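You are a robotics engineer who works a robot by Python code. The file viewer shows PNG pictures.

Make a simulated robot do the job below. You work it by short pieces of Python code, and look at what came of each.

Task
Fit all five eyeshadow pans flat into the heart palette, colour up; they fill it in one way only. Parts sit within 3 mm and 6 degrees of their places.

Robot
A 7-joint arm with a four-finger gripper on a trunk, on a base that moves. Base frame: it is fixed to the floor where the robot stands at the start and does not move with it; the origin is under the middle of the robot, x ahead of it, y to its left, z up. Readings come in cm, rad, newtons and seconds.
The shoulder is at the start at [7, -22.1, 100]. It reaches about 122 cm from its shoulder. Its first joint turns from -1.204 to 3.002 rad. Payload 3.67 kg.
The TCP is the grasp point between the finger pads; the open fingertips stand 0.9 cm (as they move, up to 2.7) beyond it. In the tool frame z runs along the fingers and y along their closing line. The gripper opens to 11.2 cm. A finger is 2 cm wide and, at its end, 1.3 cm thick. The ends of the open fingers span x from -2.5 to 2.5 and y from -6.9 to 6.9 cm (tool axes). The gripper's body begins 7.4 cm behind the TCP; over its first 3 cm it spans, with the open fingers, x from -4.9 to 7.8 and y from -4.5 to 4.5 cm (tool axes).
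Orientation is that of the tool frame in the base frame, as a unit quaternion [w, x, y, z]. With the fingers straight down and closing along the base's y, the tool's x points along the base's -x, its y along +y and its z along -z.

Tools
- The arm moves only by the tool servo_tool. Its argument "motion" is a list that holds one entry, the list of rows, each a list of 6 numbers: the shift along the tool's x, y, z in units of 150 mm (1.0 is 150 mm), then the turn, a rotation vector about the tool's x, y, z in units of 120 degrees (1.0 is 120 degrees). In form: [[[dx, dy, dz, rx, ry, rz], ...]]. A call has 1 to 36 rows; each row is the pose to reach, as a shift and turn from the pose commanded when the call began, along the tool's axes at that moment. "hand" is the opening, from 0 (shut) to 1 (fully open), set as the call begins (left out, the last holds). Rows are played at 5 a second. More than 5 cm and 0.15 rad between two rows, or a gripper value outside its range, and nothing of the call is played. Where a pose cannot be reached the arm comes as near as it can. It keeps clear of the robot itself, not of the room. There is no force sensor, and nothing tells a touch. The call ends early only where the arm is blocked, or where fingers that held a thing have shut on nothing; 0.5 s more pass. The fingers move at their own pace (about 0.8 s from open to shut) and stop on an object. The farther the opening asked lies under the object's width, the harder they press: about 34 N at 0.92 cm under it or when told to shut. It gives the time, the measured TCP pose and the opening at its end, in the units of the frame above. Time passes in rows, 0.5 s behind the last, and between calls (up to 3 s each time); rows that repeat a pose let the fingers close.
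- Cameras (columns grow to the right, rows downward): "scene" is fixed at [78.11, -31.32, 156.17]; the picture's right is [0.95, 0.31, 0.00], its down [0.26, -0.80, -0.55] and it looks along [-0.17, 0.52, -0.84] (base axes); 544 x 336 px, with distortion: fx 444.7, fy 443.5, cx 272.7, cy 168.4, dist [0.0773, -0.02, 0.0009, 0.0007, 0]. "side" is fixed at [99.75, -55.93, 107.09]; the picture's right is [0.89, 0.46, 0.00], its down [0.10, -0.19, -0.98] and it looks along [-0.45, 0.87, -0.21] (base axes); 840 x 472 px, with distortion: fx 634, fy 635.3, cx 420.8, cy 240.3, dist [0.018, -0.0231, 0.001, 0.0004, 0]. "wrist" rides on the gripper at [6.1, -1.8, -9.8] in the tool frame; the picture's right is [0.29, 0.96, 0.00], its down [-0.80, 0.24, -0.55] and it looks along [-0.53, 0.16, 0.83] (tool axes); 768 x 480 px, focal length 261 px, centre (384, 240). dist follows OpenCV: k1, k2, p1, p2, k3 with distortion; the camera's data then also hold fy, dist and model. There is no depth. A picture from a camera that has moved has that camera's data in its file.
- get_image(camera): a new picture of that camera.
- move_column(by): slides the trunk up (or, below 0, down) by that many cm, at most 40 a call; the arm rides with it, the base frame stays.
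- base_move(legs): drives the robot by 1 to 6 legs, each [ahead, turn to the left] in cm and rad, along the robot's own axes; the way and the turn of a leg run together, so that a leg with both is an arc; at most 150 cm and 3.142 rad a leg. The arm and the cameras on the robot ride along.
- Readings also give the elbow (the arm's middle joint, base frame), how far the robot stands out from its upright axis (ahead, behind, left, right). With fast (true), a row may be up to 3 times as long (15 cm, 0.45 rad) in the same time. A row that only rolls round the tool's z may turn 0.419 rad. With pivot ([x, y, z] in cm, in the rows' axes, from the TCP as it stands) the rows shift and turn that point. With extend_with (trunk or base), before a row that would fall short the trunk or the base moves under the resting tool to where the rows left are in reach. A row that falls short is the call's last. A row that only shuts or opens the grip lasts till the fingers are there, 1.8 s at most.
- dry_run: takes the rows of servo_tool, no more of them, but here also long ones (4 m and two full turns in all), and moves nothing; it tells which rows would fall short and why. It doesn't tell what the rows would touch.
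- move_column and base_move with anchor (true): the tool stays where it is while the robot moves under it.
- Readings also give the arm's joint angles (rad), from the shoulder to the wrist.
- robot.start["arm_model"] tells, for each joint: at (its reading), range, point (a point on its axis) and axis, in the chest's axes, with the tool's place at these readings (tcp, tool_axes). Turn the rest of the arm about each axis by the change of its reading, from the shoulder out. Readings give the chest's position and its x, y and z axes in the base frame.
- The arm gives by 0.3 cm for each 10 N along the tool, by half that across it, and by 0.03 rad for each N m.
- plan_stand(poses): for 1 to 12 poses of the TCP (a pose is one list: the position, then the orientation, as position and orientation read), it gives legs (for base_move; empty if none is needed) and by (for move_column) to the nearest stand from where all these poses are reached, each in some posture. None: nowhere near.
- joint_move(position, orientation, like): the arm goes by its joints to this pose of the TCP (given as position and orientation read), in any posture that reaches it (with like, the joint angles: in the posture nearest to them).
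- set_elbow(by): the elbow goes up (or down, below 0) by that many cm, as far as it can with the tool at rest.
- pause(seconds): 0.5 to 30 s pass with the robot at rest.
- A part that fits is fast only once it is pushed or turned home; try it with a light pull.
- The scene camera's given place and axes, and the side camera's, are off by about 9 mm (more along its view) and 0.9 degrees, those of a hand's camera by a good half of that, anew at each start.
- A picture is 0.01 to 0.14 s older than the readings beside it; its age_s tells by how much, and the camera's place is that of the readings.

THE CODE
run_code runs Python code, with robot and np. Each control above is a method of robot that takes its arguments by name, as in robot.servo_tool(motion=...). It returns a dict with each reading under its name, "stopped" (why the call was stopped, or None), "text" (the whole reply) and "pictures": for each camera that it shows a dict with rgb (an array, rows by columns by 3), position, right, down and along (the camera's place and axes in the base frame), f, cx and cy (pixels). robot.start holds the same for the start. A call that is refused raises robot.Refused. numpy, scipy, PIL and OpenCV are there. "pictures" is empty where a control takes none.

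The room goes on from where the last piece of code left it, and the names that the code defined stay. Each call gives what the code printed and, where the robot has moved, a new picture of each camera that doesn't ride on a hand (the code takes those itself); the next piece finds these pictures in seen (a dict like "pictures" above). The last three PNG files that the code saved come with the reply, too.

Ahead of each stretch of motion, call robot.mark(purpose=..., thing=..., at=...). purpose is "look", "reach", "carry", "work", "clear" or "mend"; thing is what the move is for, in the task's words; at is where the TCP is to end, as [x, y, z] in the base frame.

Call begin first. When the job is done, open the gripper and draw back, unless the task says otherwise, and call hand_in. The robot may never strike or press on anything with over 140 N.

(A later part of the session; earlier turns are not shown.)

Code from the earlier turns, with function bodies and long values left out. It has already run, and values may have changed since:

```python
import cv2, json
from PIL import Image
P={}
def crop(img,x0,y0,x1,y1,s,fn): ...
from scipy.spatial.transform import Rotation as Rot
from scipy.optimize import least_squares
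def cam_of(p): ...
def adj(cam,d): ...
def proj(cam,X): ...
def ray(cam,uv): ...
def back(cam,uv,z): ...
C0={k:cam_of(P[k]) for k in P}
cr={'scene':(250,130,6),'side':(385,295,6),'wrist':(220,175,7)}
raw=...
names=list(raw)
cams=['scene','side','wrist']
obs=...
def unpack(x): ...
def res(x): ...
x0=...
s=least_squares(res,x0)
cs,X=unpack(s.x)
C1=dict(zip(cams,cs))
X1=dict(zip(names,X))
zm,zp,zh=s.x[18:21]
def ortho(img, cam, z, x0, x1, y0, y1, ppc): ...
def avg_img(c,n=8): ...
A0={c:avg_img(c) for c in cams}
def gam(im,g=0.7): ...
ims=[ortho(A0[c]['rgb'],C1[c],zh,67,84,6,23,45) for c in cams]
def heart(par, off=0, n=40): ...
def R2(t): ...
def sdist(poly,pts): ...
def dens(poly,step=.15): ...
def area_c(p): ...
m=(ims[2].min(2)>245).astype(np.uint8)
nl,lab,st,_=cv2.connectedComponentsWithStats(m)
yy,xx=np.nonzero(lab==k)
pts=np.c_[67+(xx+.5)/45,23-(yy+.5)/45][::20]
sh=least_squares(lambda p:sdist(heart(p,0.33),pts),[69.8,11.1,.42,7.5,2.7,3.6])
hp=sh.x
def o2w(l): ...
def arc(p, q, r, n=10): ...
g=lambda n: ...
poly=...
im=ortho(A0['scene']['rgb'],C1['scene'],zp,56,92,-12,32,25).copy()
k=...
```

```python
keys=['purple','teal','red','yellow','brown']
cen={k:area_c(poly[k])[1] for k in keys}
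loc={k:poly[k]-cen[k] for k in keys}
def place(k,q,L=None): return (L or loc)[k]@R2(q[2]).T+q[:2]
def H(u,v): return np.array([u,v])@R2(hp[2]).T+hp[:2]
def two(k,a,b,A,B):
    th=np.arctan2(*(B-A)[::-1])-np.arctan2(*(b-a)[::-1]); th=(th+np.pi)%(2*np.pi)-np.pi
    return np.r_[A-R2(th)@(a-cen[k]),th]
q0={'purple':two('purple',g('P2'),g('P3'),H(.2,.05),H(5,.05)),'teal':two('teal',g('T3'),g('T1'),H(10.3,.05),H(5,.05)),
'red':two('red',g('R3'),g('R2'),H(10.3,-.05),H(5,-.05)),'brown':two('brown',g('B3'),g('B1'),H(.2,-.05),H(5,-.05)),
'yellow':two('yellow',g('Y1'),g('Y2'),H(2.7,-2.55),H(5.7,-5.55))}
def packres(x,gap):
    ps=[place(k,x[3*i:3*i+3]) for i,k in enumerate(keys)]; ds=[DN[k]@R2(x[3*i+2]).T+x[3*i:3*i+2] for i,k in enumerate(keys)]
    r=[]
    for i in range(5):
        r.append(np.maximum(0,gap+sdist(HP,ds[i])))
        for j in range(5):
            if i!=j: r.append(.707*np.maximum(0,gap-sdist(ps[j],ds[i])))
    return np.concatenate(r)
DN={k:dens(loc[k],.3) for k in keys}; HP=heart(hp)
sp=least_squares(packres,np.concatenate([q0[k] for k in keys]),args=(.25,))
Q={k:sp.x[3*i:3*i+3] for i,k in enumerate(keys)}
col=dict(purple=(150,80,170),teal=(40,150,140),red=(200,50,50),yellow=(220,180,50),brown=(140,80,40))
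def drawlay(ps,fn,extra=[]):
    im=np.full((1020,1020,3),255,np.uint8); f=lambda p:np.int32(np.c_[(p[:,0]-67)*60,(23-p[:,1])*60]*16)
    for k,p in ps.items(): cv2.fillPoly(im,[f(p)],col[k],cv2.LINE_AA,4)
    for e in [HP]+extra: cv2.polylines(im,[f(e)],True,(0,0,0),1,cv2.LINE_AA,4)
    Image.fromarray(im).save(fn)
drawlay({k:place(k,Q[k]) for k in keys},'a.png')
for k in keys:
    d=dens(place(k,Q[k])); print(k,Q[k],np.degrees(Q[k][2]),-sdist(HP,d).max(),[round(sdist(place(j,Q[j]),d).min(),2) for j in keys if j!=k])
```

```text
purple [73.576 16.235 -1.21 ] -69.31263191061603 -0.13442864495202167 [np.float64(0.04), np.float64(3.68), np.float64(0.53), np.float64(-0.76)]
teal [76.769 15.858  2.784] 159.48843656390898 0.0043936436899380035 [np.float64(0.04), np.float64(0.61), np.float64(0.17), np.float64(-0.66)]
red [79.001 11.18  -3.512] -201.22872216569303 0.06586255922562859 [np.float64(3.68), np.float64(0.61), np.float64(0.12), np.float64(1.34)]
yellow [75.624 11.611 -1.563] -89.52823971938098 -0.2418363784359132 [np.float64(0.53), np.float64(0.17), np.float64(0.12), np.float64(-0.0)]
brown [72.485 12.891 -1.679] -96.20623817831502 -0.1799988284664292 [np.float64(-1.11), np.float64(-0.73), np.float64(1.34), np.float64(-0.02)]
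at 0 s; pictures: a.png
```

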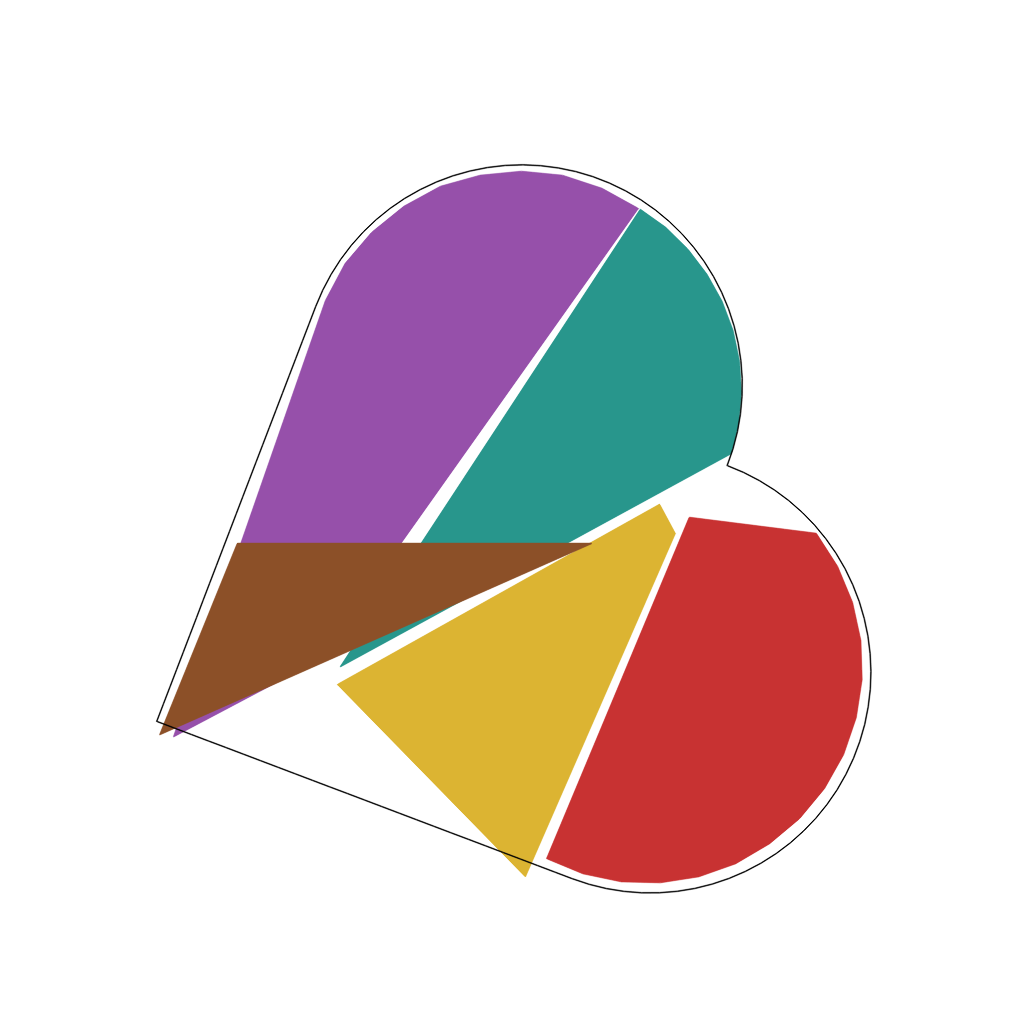

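```python
q0['brown']=two('brown',g('B3'),g('B2'),H(.2,-.05),H(5,-.05))
q0['yellow']=two('yellow',g('Y2'),g('Y1'),H(3.7,-.05),H(8,-.05))
sp=least_squares(packres,np.concatenate([q0[k] for k in keys]),args=(.25,))
Q={k:sp.x[3*i:3*i+3] for i,k in enumerate(keys)}
drawlay({k:place(k,Q[k]) for k in keys},'a.png')
for k in keys:
    d=dens(place(k,Q[k])); print(k,Q[k],np.degrees(Q[k][2]),-sdist(HP,d).max(),[float(round(sdist(place(j,Q[j]),d).min(),2)) for j in keys if j!=k])
crop(gam(A0['wrist']['rgb']),140,110,300,300,6,'b.png')
crop(gam(A0['wrist']['rgb']),450,195,660,390,6,'c.png')
```

```text
purple [73.584 16.369 -1.25 ] -71.59656214146658 0.05654561223923198 [0.1, 2.66, 0.48, 0.06]
teal [76.723 15.926  2.707] 155.07350338196397 -0.005499504302334144 [0.1, 0.1, 0.09, 0.16]
red [79.25  11.859 -2.95 ] -169.02091026910205 0.0774060703561883 [2.66, 0.1, 0.08, 0.95]
yellow [76.001 11.479  2.797] 160.25132667541504 0.007043042565675405 [0.48, 0.09, 0.08, 0.07]
brown [73.292 10.553 -2.451] -140.45193073974718 0.07371298634353086 [0.06, 0.16, 0.95, 0.07]
at 0 s; pictures: a.png, b.png, c.png
```

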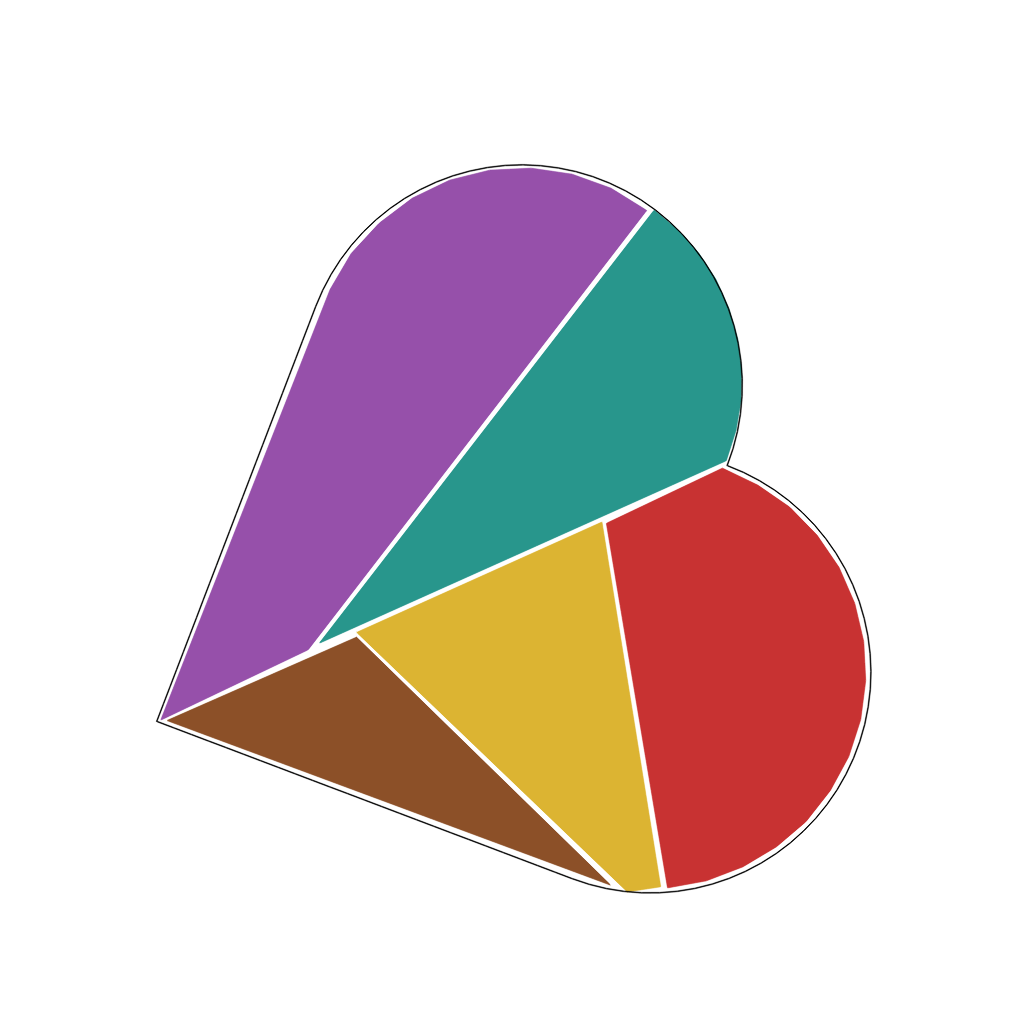

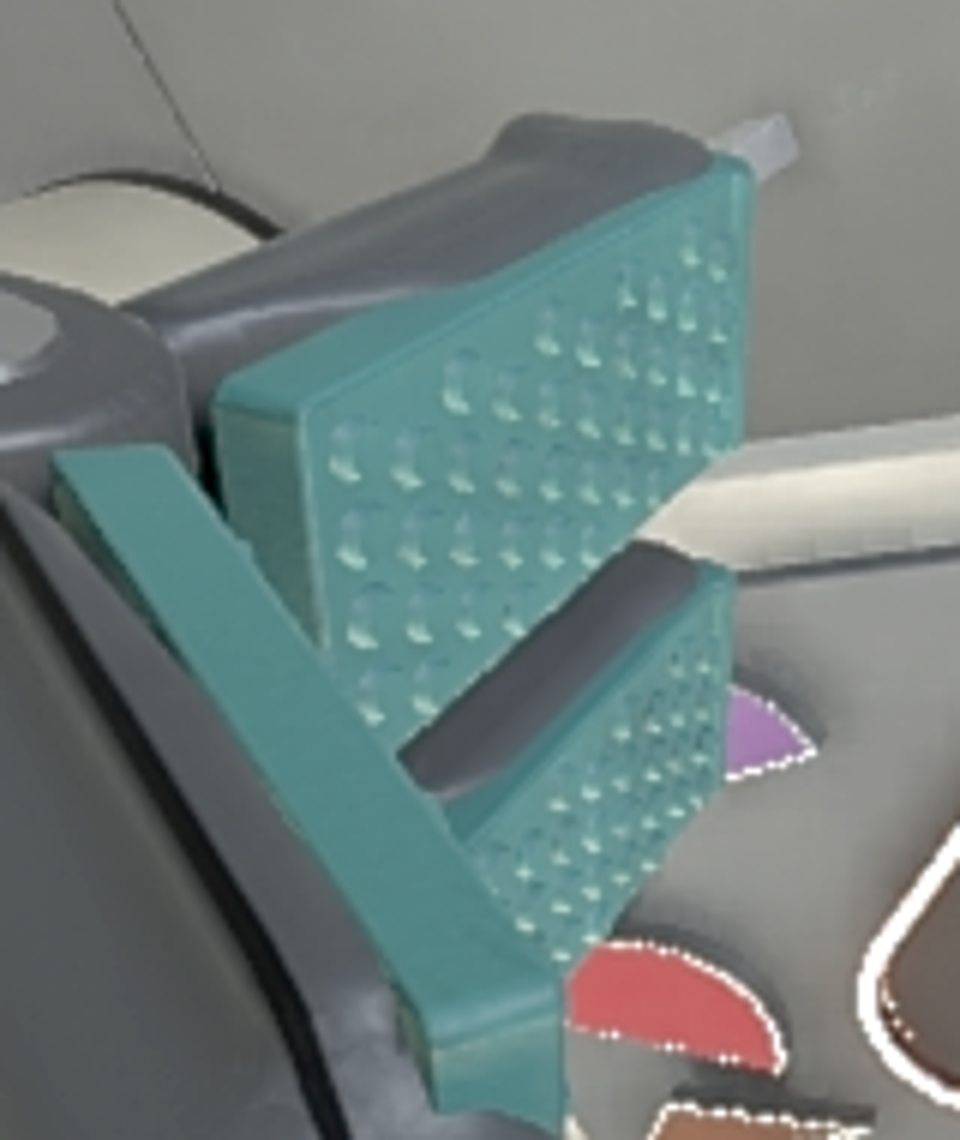

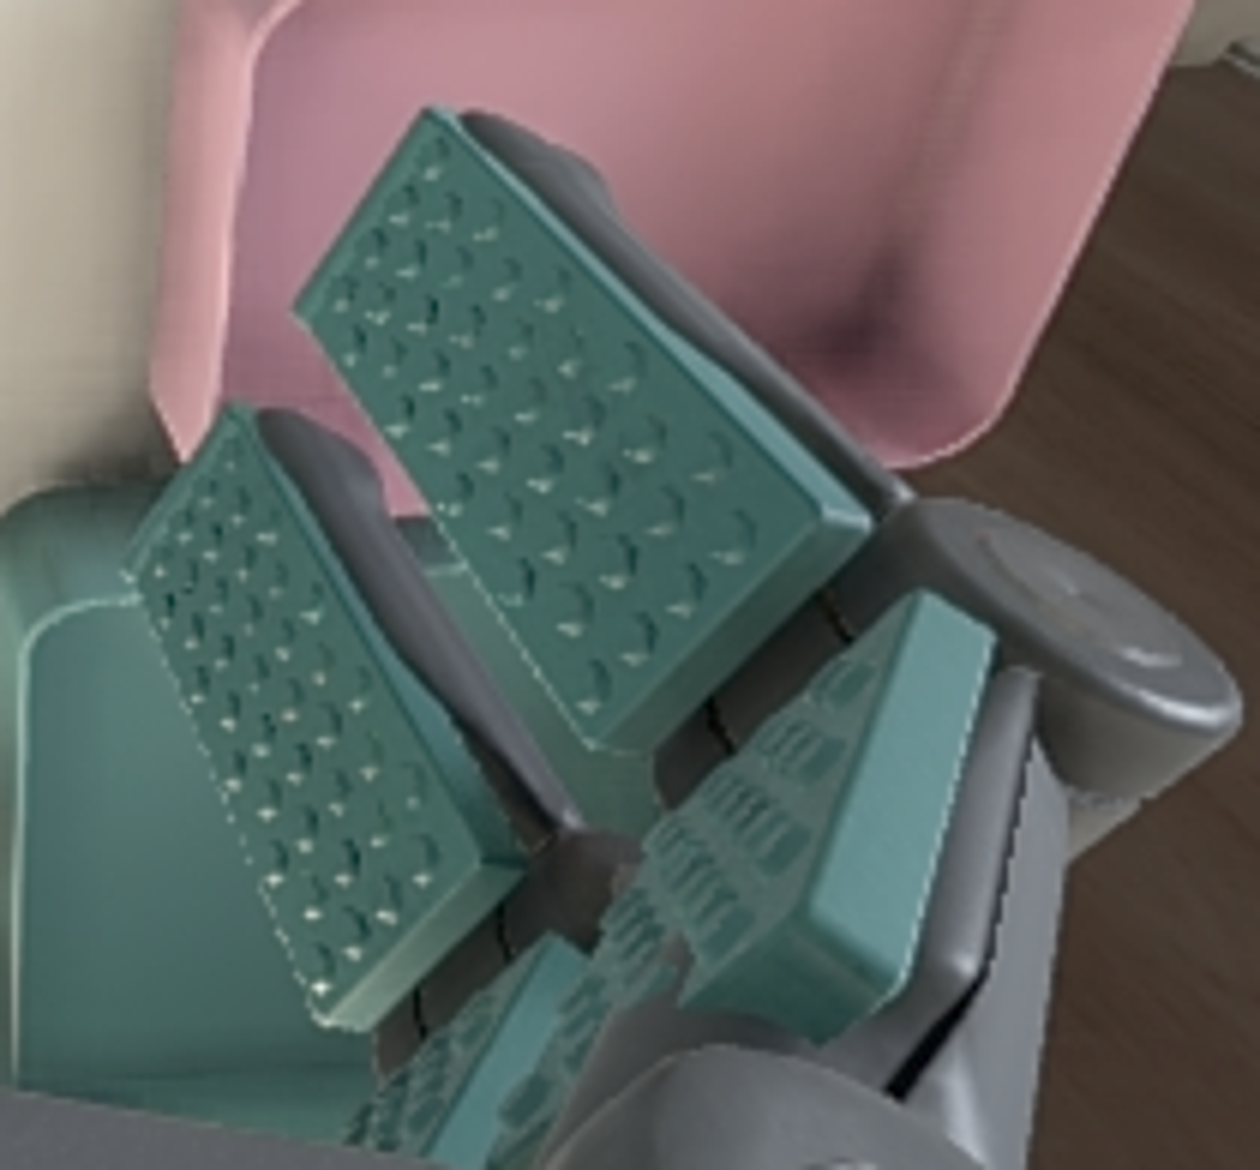

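```python
def Rtool(psi):
    c,s_=np.cos(psi),np.sin(psi); return np.array([[c,s_,0],[s_,-c,0],[0,0,-1.]])
def Rq(q): return Rot.from_quat([q[1],q[2],q[3],q[0]]).as_matrix()
r=robot.get_image(camera='wrist'); print(r['text'])
Rt=Rq(robot.start['orientation']); pt=np.array(robot.start['position'])
Mn=dict(C0['wrist']); Mn['c']=Rt.T@(C0['wrist']['c']-pt); Mn['R']=Rt.T@C0['wrist']['R']; print(Mn['c'],Mn['R'].T)
pad=[((140+x/6,110+y/6),xx,-1,e) for x,y,xx,e in [(750,165,2.5,0),(743,445,.5,0),(733,570,-.5,0),(726,785,-2.5,0),(303,408,2.5,1)]]+\
    [((450+x/6,195+y/6),xx,1,e) for x,y,xx,e in [(430,105,2.5,0),(292,312,.5,0),(232,402,-.5,0),(120,568,-2.5,0),(825,518,2.5,1),(590,745,.5,1),(482,862,-.5,1),(318,1020,-2.5,1)]]
def padres(x):
    c=adj(Mn,x[:6]); r=[]
    for uv,xx,sg,e in pad:
        X_=np.sign(xx)*(x[7] if abs(xx)>1 else x[8])
        r.append((proj(c,[X_,sg*5.62,x[6] if e else .88])-uv)/.5)
    return np.r_[np.concatenate(r),x[:6]/[.3,.3,.45,.005,.005,.005],(x[7]-2.48)/.05]
s2=least_squares(padres,np.r_[np.zeros(6),-3,2.5,.5]); print(s2.x,s2.fun,np.sqrt(np.diag(np.linalg.inv(s2.jac.T@s2.jac))))
print(adj(Mn,s2.x[:6])['c'])
def grasp(p,psi0,a,b,off=1.3):
    # tool x along edge a-b ; opposite extreme point sits 'off' from the jaw middle
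    psi=np.arctan2(*(b-a)[::-1]); psi+=np.pi*np.round((np.radians(psi0)-psi)/np.pi)
    ex=np.array([np.cos(psi),np.sin(psi)]); ey=np.array([ex[1],-ex[0]]); d=dens(p,.05)
    v=(d-a)@ey; i=np.abs(v).argmax(); u0=(d[i]-a)@ex; uc=(area_c(p)[1]-a)@ex
    return a+ex*(u0+np.sign(uc-u0)*off)+ey*v[i]/2,psi,abs(v[i]),uc-u0
G={'purple':grasp(poly['purple'],304,g('P1'),g('P3')),'red':grasp(poly['red'],268,g('R1'),g('R2'),0),'teal':grasp(poly['teal'],77,g('T1'),g('T2')),
'brown':grasp(poly['brown'],300,g('B1'),g('B3')),'yellow':grasp(poly['yellow'],119,g('Y1'),g('Y3'))}
cmd=dict(p=np.array([50.85,17.47,100.94]),R=Rtool(np.pi),psi=np.pi)
def row(p,R): return [float(v) for v in np.r_[cmd['R'].T@(np.array(p)-cmd['p'])/15,Rot.from_matrix(cmd['R'].T@R).as_rotvec()/np.radians(120)]]
rows=[]
for k,(c,psi,w,du) in G.items():
    t=R2(Q[k][2])@(c-cen[k])+Q[k][:2]; print(k,c,np.degrees(psi),w,du,t,np.degrees(psi+Q[k][2]))
    rows+=[[row([*c,79.2],Rtool(psi)),row([*(c+t)/2,83],Rtool(psi+Q[k][2]/2)),row([*t,80],Rtool(psi+Q[k][2]))]]
for rr in rows: print(robot.dry_run(motion=[rr])['text'])
```

```text
taken
[ 6.087 -1.872 -9.802] [[ 0.291  0.957  0.   ]
 [-0.797  0.242 -0.553]
 [-0.529  0.16   0.833]]
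[-0.056  0.101  0.247  0.006 -0.003  0.005 -3.641  2.457  0.519] [-0.706 -0.522 -2.52  -1.259 -1.106 -0.068 -1.914 -1.581  3.393  1.437 -0.094 -0.852  1.413 -1.897  0.396  0.202  2.729 -1.675 -1.354 -2.926 -0.948
  2.579  0.177 -0.095 -0.692  5.087 -0.187  0.336  0.549  1.16  -0.538  1.037 -0.463] [0.033 0.029 0.016 0.002 0.003 0.001 0.018 0.01  0.01 ]
[ 5.859 -1.862 -9.652]
purple [71.624  0.926] 303.9917028235043 3.4456209571399166 1.4604281303646816 [73.423 16.696] 232.3951406820377
red [80.095  2.199] 268.53510747933194 3.8921491663250274 -0.09780621536769019 [79.463 11.994] 99.51419721022988
teal [71.653 25.886] 77.23613941368399 3.4931647791795584 0.9807313793463592 [76.915 15.374] 232.309642795648
brown [84.933  4.187] 300.0251151181032 2.3903582023048147 -0.9752345145857158 [73.735 10.813] 159.57318437835602
yellow [64.86  20.514] 118.88006707892315 4.313779026273104 1.4660480189902847 [75.281 11.532] 279.1313937543382
every row is in reach
every row is in reach
every row is in reach
every row is in reach
every row is in reach
at 0 s; pictures: scene, side
```

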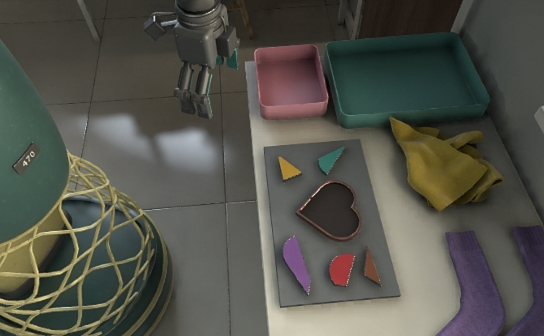

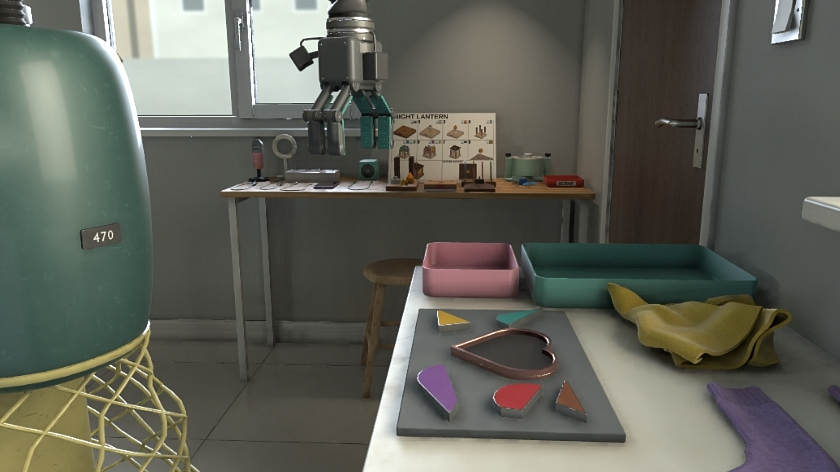

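```python
LOG=[]; SH={}
def play(poses,hand=None):
    rows=[row(p,R) for p,R in poses]
    kw={} if hand is None else dict(hand=float(hand))
    r=robot.servo_tool(motion=[rows],**kw)
    cmd['p'],cmd['R']=np.array(poses[-1][0],float),poses[-1][1]
    e=Rot.from_matrix(Rq(r['orientation'])@cmd['R'].T).as_rotvec()
    print('t',r['time_s'],'stopped',r['stopped'],'pos',r['position'],'err',np.array(r['position'])-cmd['p'],'rot err',e,'grip',r['grip_width'],'j',r['joint angles'])
    LOG.append(r); return r
def go(p,psi=None,hand=None,n=None,v=3.5,hold=0):
    p=np.array(p,float); p0=cmd['p']; s0=cmd['psi']; psi=s0 if psi is None else psi
    n=n or max(2,int(np.ceil(np.linalg.norm(p-p0)/v))+1,int(np.ceil(abs(psi-s0)/.145))+1)
    w=np.ones(n); w[0]=w[-1]=.5; t=np.cumsum(w)/w.sum(); t=np.r_[t,np.ones(hold)]
    r=play([(p0+(p-p0)*u,Rtool(s0+(psi-s0)*u)) for u in t],hand); cmd['psi']=psi; return r
def snap(name,n=6):
    S={c:avg_img(c,n if c=='wrist' else 3) for c in cams}; S['r']=LOG[-1]; S['cmd']=dict(cmd); SH[name]=S
    w=cam_of(S['wrist']); Rt=w['R']@MN['R'].T; pt=w['c']-Rt@MN['c']; S['Rt'],S['pt']=Rt,pt
    print(name,'tool from camera',pt,'err',pt-cmd['p'],'rot err mrad',1000*Rot.from_matrix(Rt@cmd['R'].T).as_rotvec())
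    return S
robot.mark(purpose='reach',thing='purple eyeshadow pan',at=[71.6,0.9,79.2])
r=go([68,7,86],np.radians(240))
w=cam_of(robot.get_image(camera='wrist')['pictures']['wrist']); Rt=Rq(r['orientation']); print(Rt.T@(w['c']-r['position']),(Rt.T@w['R']).T, list(r['pictures']))
MN=Mn
S=snap('s1'); crop(S['wrist']['rgb'],0,0,768,480,2,'a.png')
```

```text
t 2.3 stopped None pos [68.13, 6.97, 86.12] err [ 0.13 -0.03  0.12] rot err [0.004 0.    0.003] grip 11.19 j [2.389, 0.094, 0.709, 1.796, -0.686, -0.894, -0.063]
[ 6.282 -1.825 -9.688] [[ 0.288  0.958 -0.001]
 [-0.797  0.239 -0.554]
 [-0.53   0.16   0.832]] []
s1 tool from camera [67.998  6.839 86.015] err [-0.002 -0.161  0.015] rot err mrad [6.321 1.295 0.146]
at 2 s; pictures: scene, side, a.png
```

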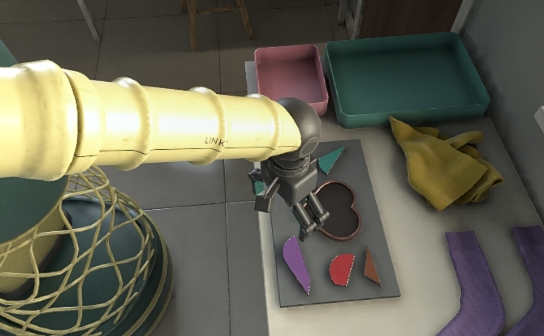

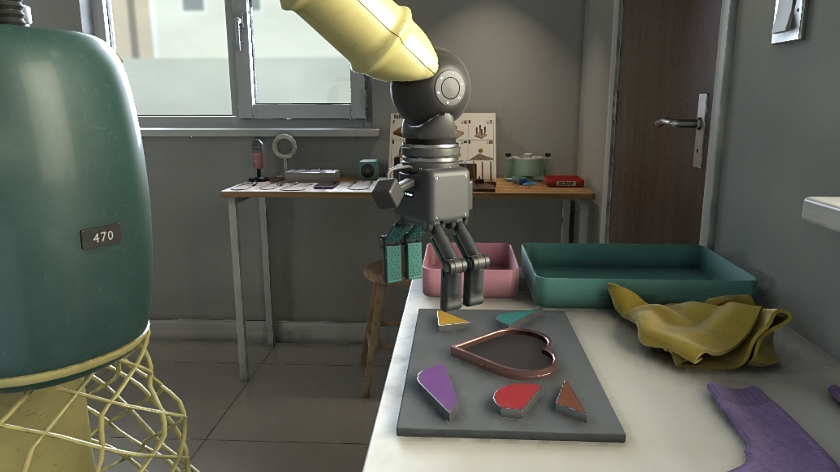

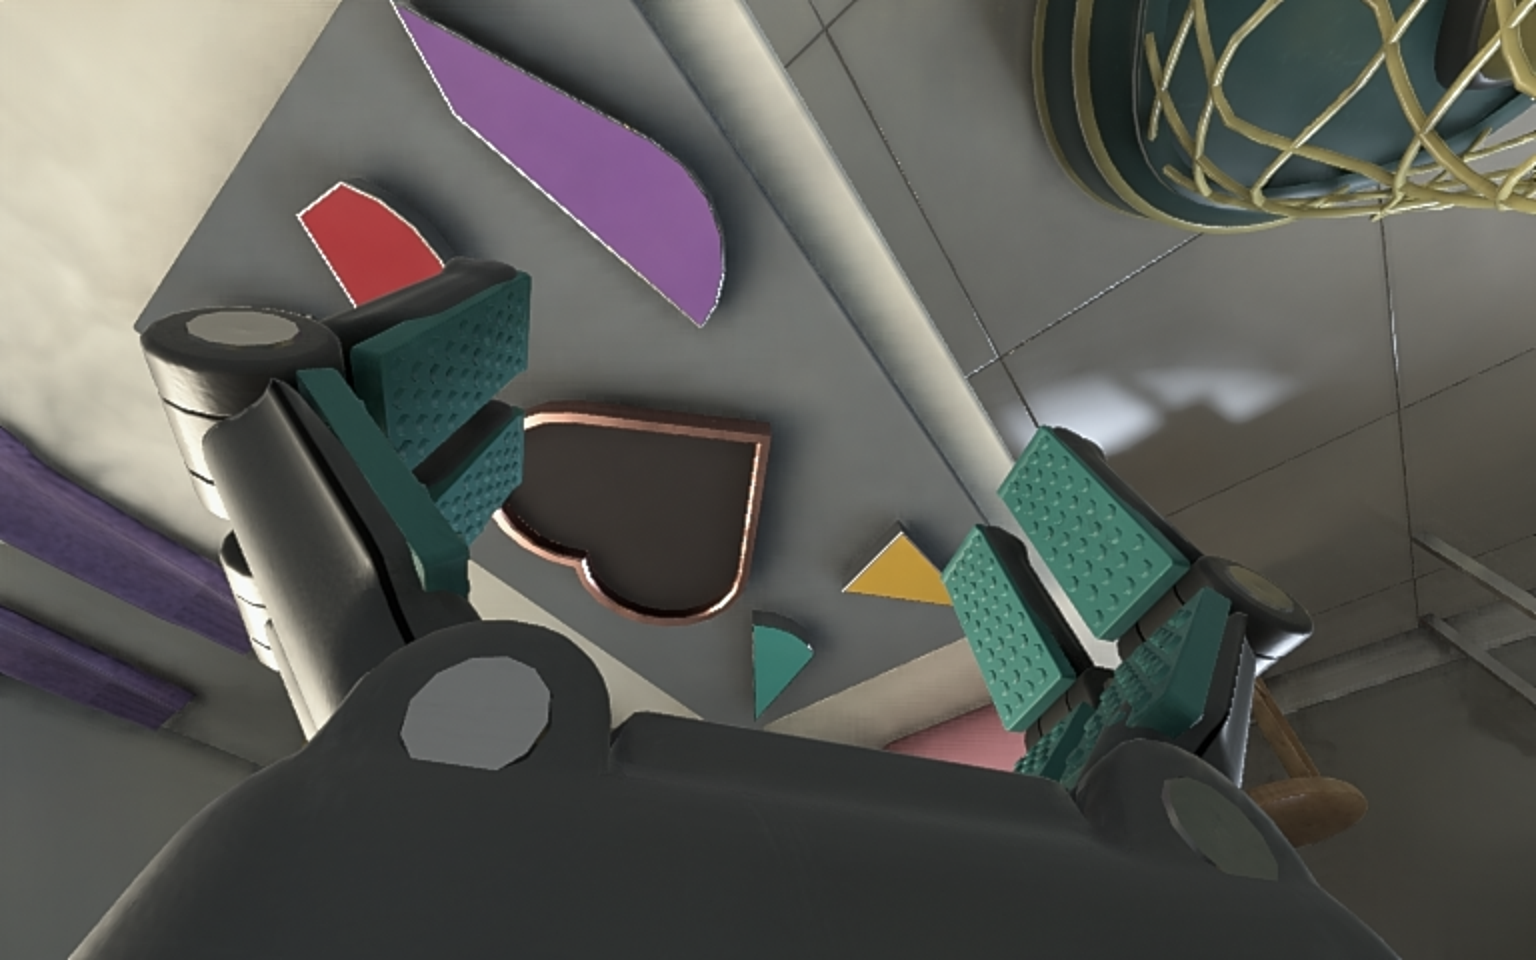

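```python
print(SH['s1']['wrist']['position'],SH['s1']['wrist']['right'])
np.set_printoptions(precision=4)
for i in range(3):
    rr=robot.get_image(camera='wrist'); p=rr['pictures']['wrist']; print(list(rr),p['position'],p['right'],p['along'])
print(LOG[-1]['text'])
p=robot.start['pictures']['wrist']; print(p['position'],p['right'],p['along'])
AM=robot.start['arm_model']
def fk(r):
    T=np.eye(4)
    for q,q0_,pt_,ax in zip(r['joint angles'],AM['at'],AM['point'],AM['axis']):
        ax=np.array(ax)/np.linalg.norm(ax); R=Rot.from_rotvec(ax*(q-q0_)).as_matrix(); M=np.eye(4); M[:3,:3]=R; M[:3,3]=pt_-R@pt_; T=T@M
    Rc=np.array(r['chest axes']).T
    return Rc@(T[:3,:3]@AM['tcp']+T[:3,3])+r['chest position'],Rc@T[:3,:3]@np.array(AM['tool_axes']).T
p,R=fk(LOG[-1]); print(p,Rot.from_matrix(R@cmd['R'].T).as_rotvec())
p,R=fk(robot.start); print(p,Rot.from_matrix(R@Rtool(np.pi).T).as_rotvec())
```

```text
[66.59  0.57 95.78] [-0.974  0.227  0.002]
['stopped', 'text', 'taken', 'pictures'] [66.59  0.57 95.78] [-0.974   0.2265  0.0022] [ 0.1245  0.5435 -0.8301]
['stopped', 'text', 'taken', 'pictures'] [66.59  0.57 95.78] [-0.974   0.2265  0.0022] [ 0.1245  0.5435 -0.8301]
['stopped', 'text', 'taken', 'pictures'] [66.59  0.57 95.78] [-0.974   0.2265  0.0022] [ 0.1245  0.5435 -0.8301]
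time_s: 2.3
position: [68.13, 6.97, 86.12]
orientation: [0.001, -0.501, 0.865, 0.002]
grip_width: 11.19
joint angles: [2.389, 0.094, 0.709, 1.796, -0.686, -0.894, -0.063]
elbow: [44.62, -24.64, 135.72]
joints allow a turn about the tool's z of: [1.92, -3.316]
trunk travel left (down, up): [-44.8, 39.2]
robot x, y, heading: [0.13, 0.08, 0.005]
stands out: [75.9, 28.0, 30.0, 33.0]
chest position: [-0.0, 0.0, 99.9]
chest axes: [[1.0, 0.0, 0.0], [0.0, 1.0, 0.0002], [0.0, -0.0002, 1.0]]
[ 44.73  15.61 110.72] [-0.2888  0.9575 -0.001 ] [ 0.531   0.1592 -0.8323]
[68.0191  6.9646 86.0471] [0.0037 0.0011 0.003 ]
[ 50.8195  17.4654 100.8571] [-0.001   0.0005  0.0017]
at 2 s; pictures: none, as the robot has not moved
```

```python
c,psi,w,_=G['purple']
r=go([*c,82],psi,hand=5.2/11.2)
S=snap('s2'); crop(S['wrist']['rgb'],0,0,768,480,2,'a.png'); crop(gam(S['side']['rgb']),370,270,570,440,6,'b.png')
print(fk(r)[0])
```

```text
t 4.5 stopped None pos [71.64, 0.87, 82.01] err [ 0.0156 -0.0562  0.01  ] rot err [0.0028 0.0053 0.0055] grip 5.16 j [2.201, 0.293, 0.827, 1.777, -0.986, -1.014, -1.091]
s2 tool from camera [71.6149  0.7836 81.9389] err [-0.0095 -0.1426 -0.0611] rot err mrad [2.7786 3.999  2.7045]
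[71.6413  0.8832 81.9486]
at 4 s; pictures: scene, side, a.png, b.png
```

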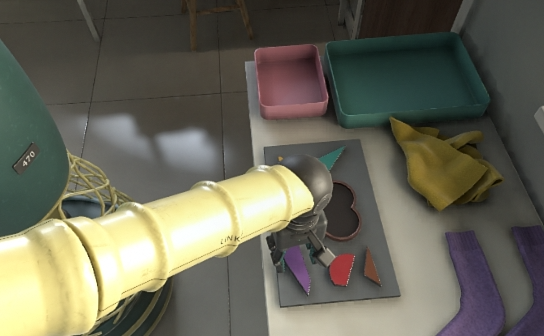

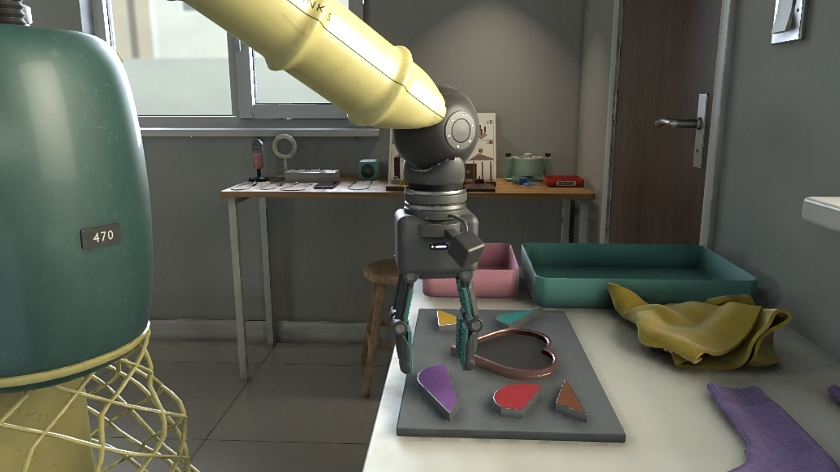

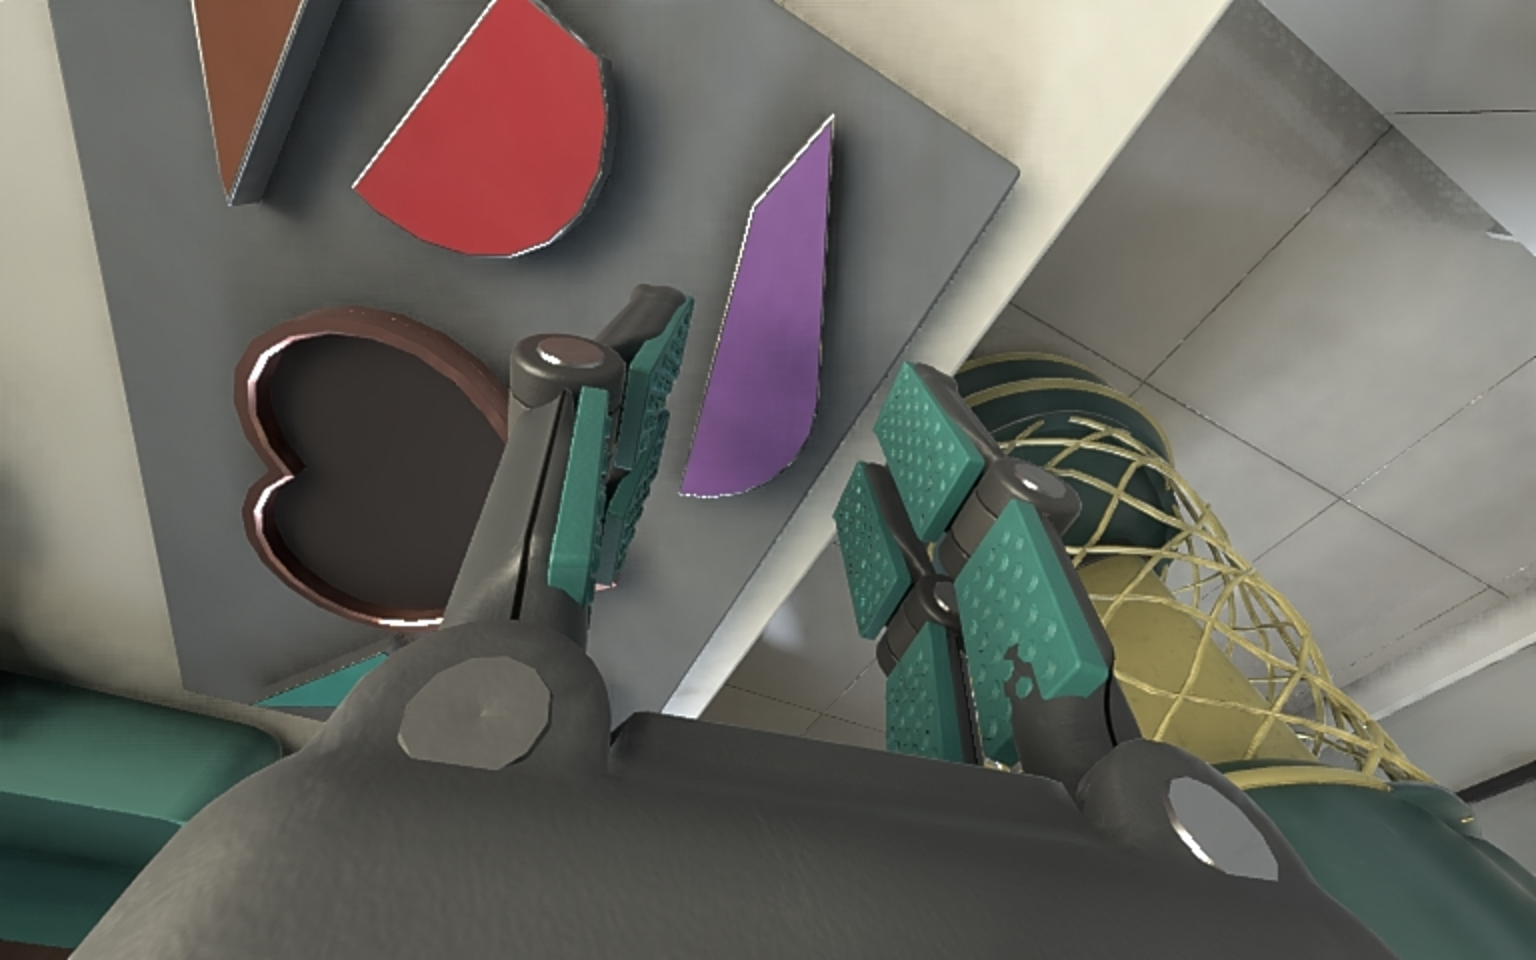

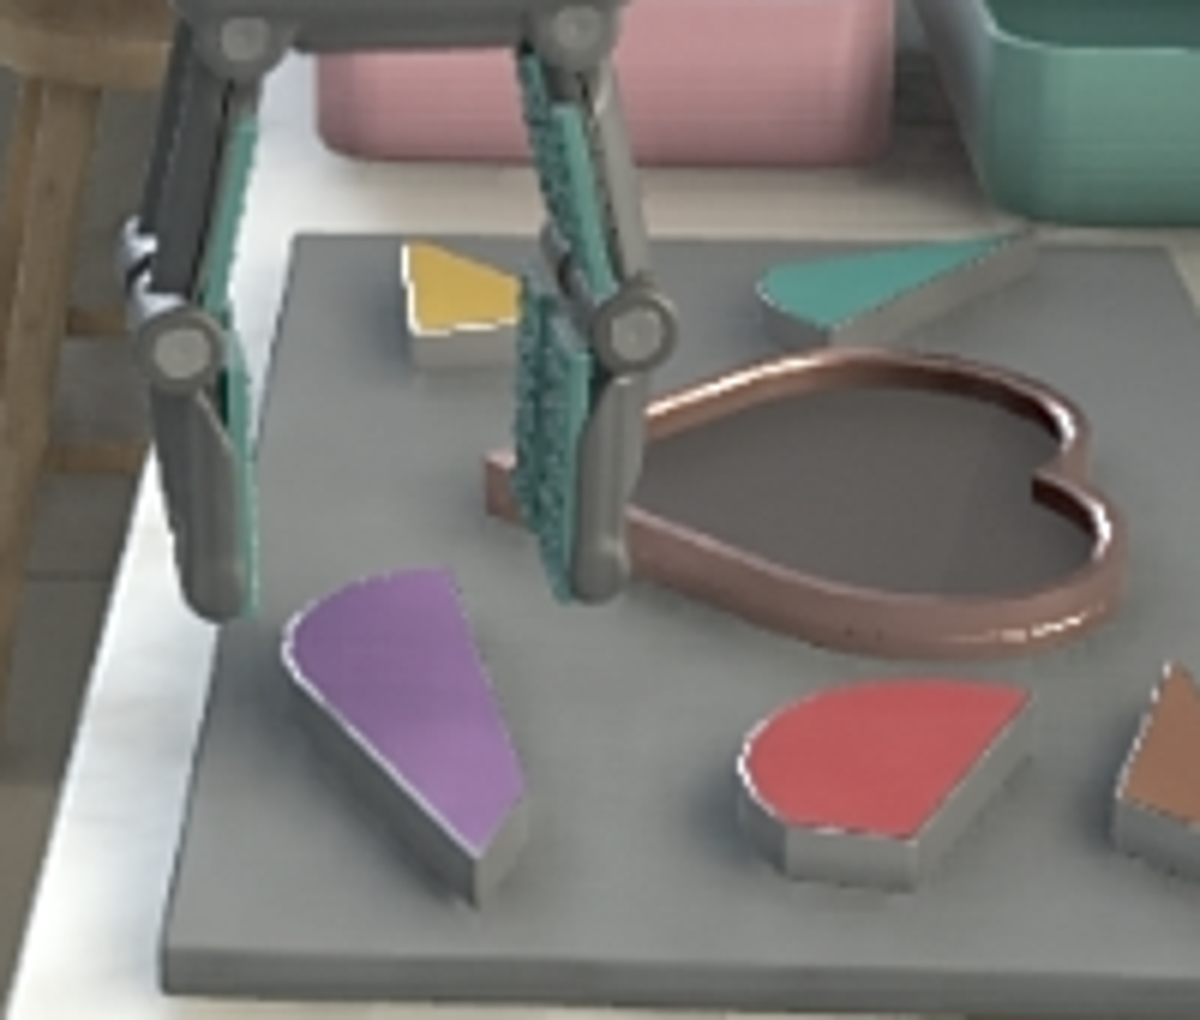

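```python
im=gam(SH['s2']['wrist']['rgb'])
crop(im,85,0,320,140,6,'a.png'); crop(im,105,140,325,365,6,'b.png'); crop(im,300,45,520,330,5,'c.png')
```

```text
at 4 s; pictures: a.png, b.png, c.png
```

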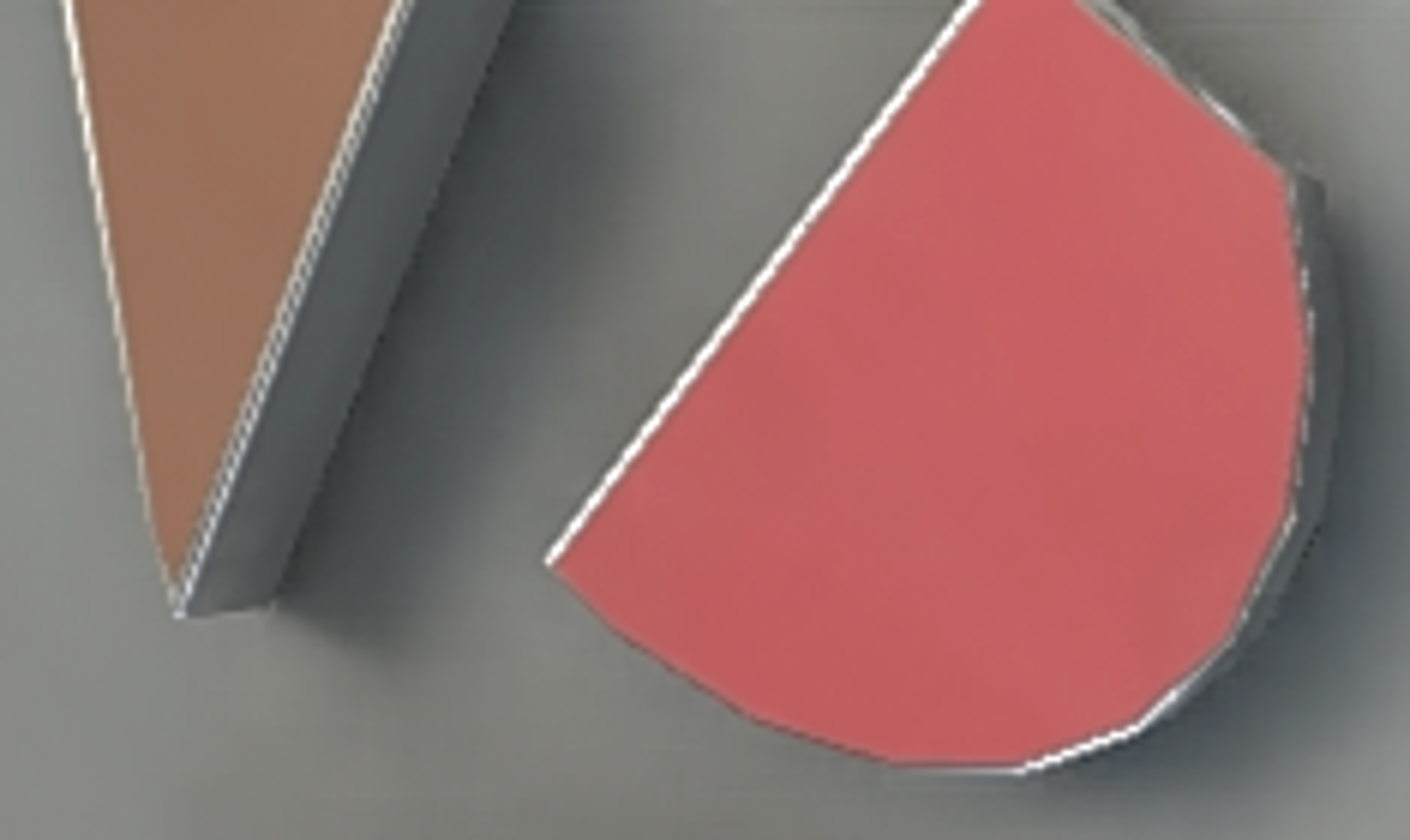

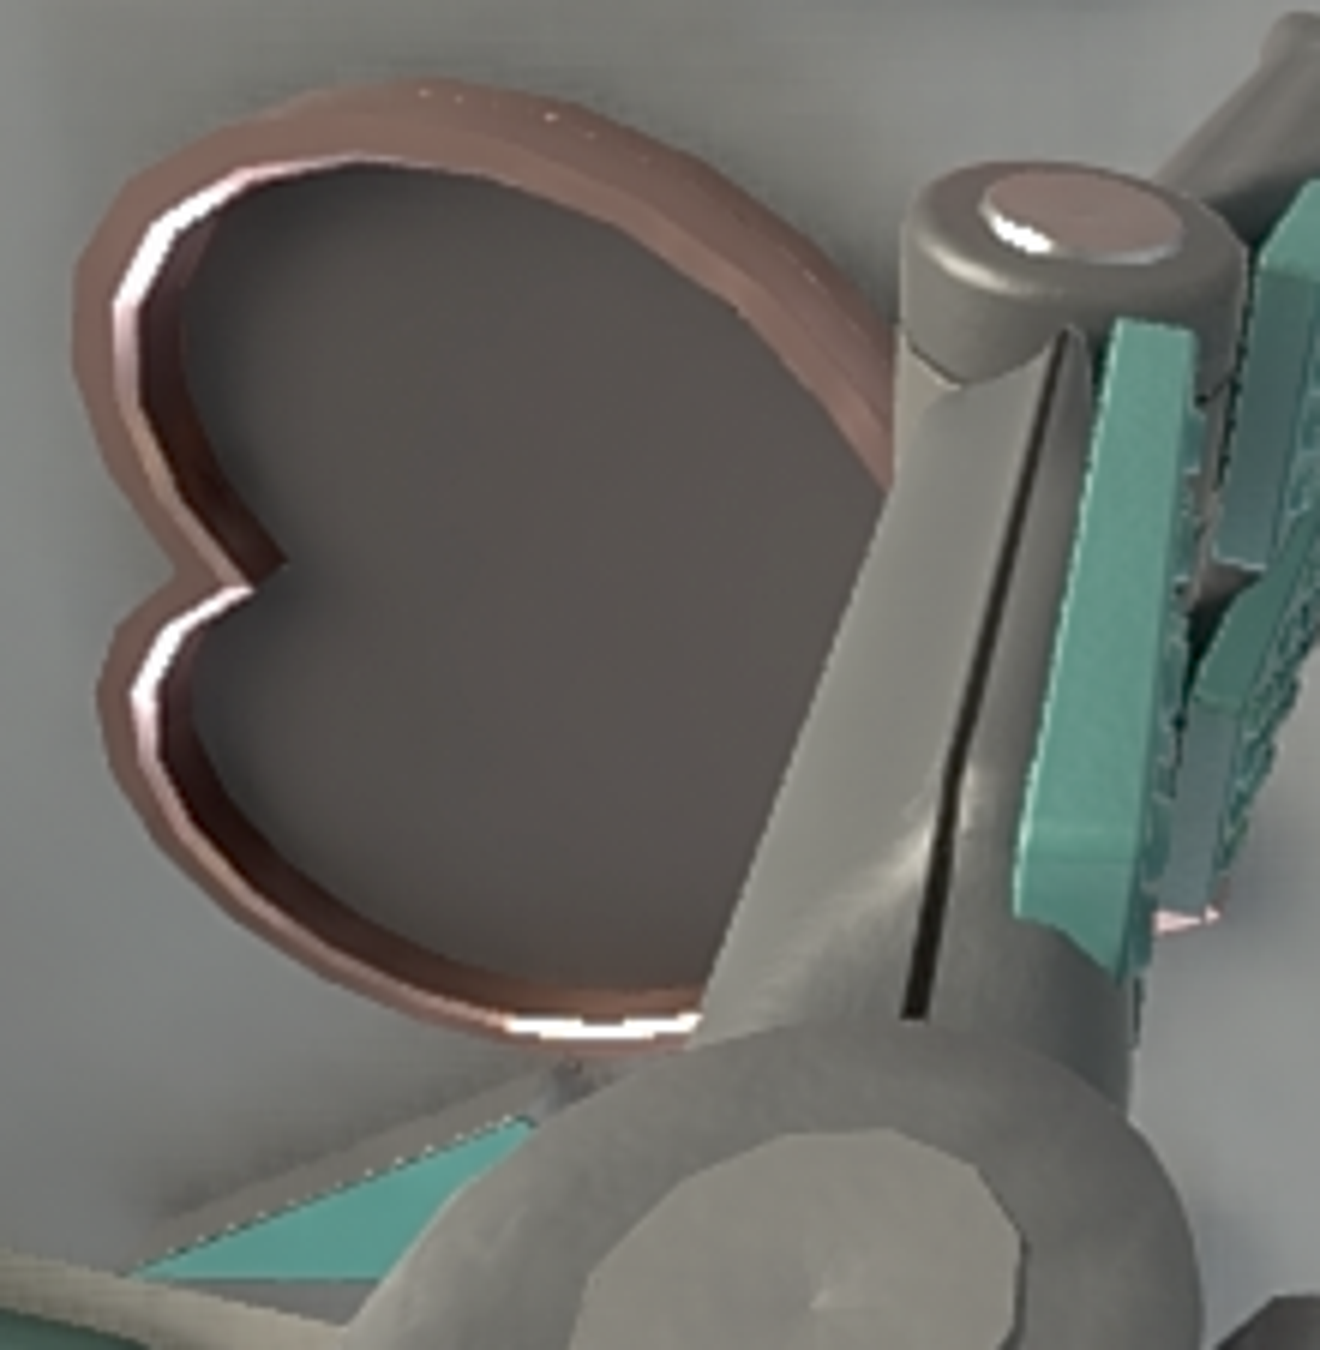

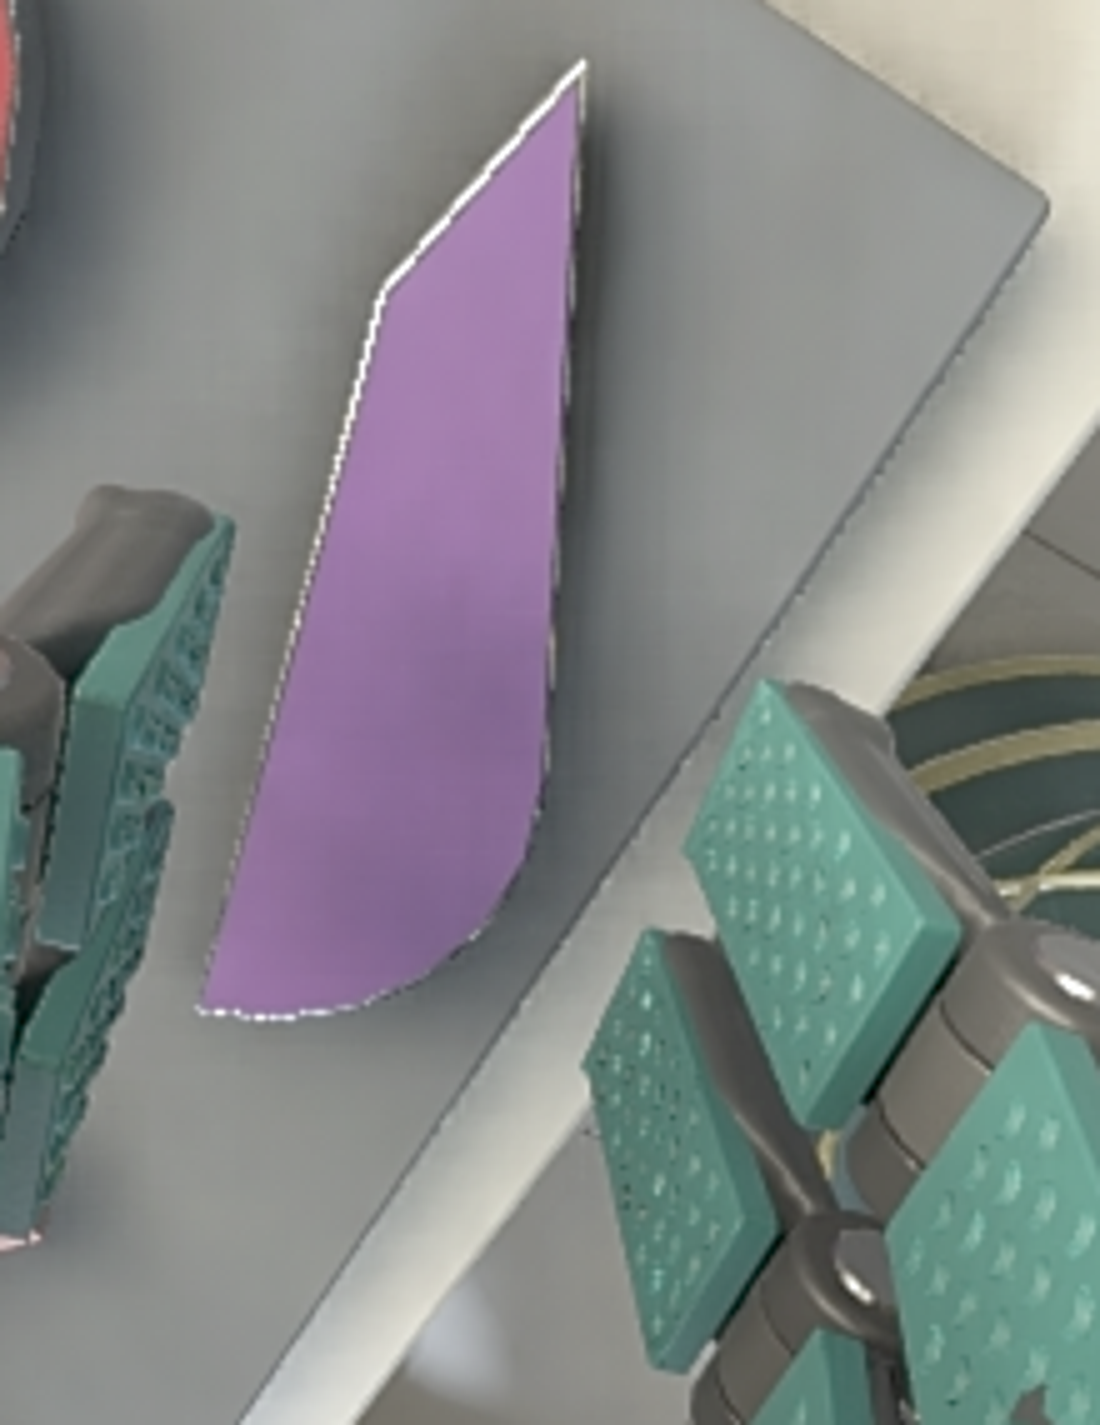

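```python
im=gam(SH['s1']['wrist']['rgb'])
crop(im,135,0,375,170,6,'a.png'); crop(im,240,190,400,320,9,'b.png'); crop(im,365,250,490,370,9,'c.png')
```

```text
at 4 s; pictures: a.png, b.png, c.png
```

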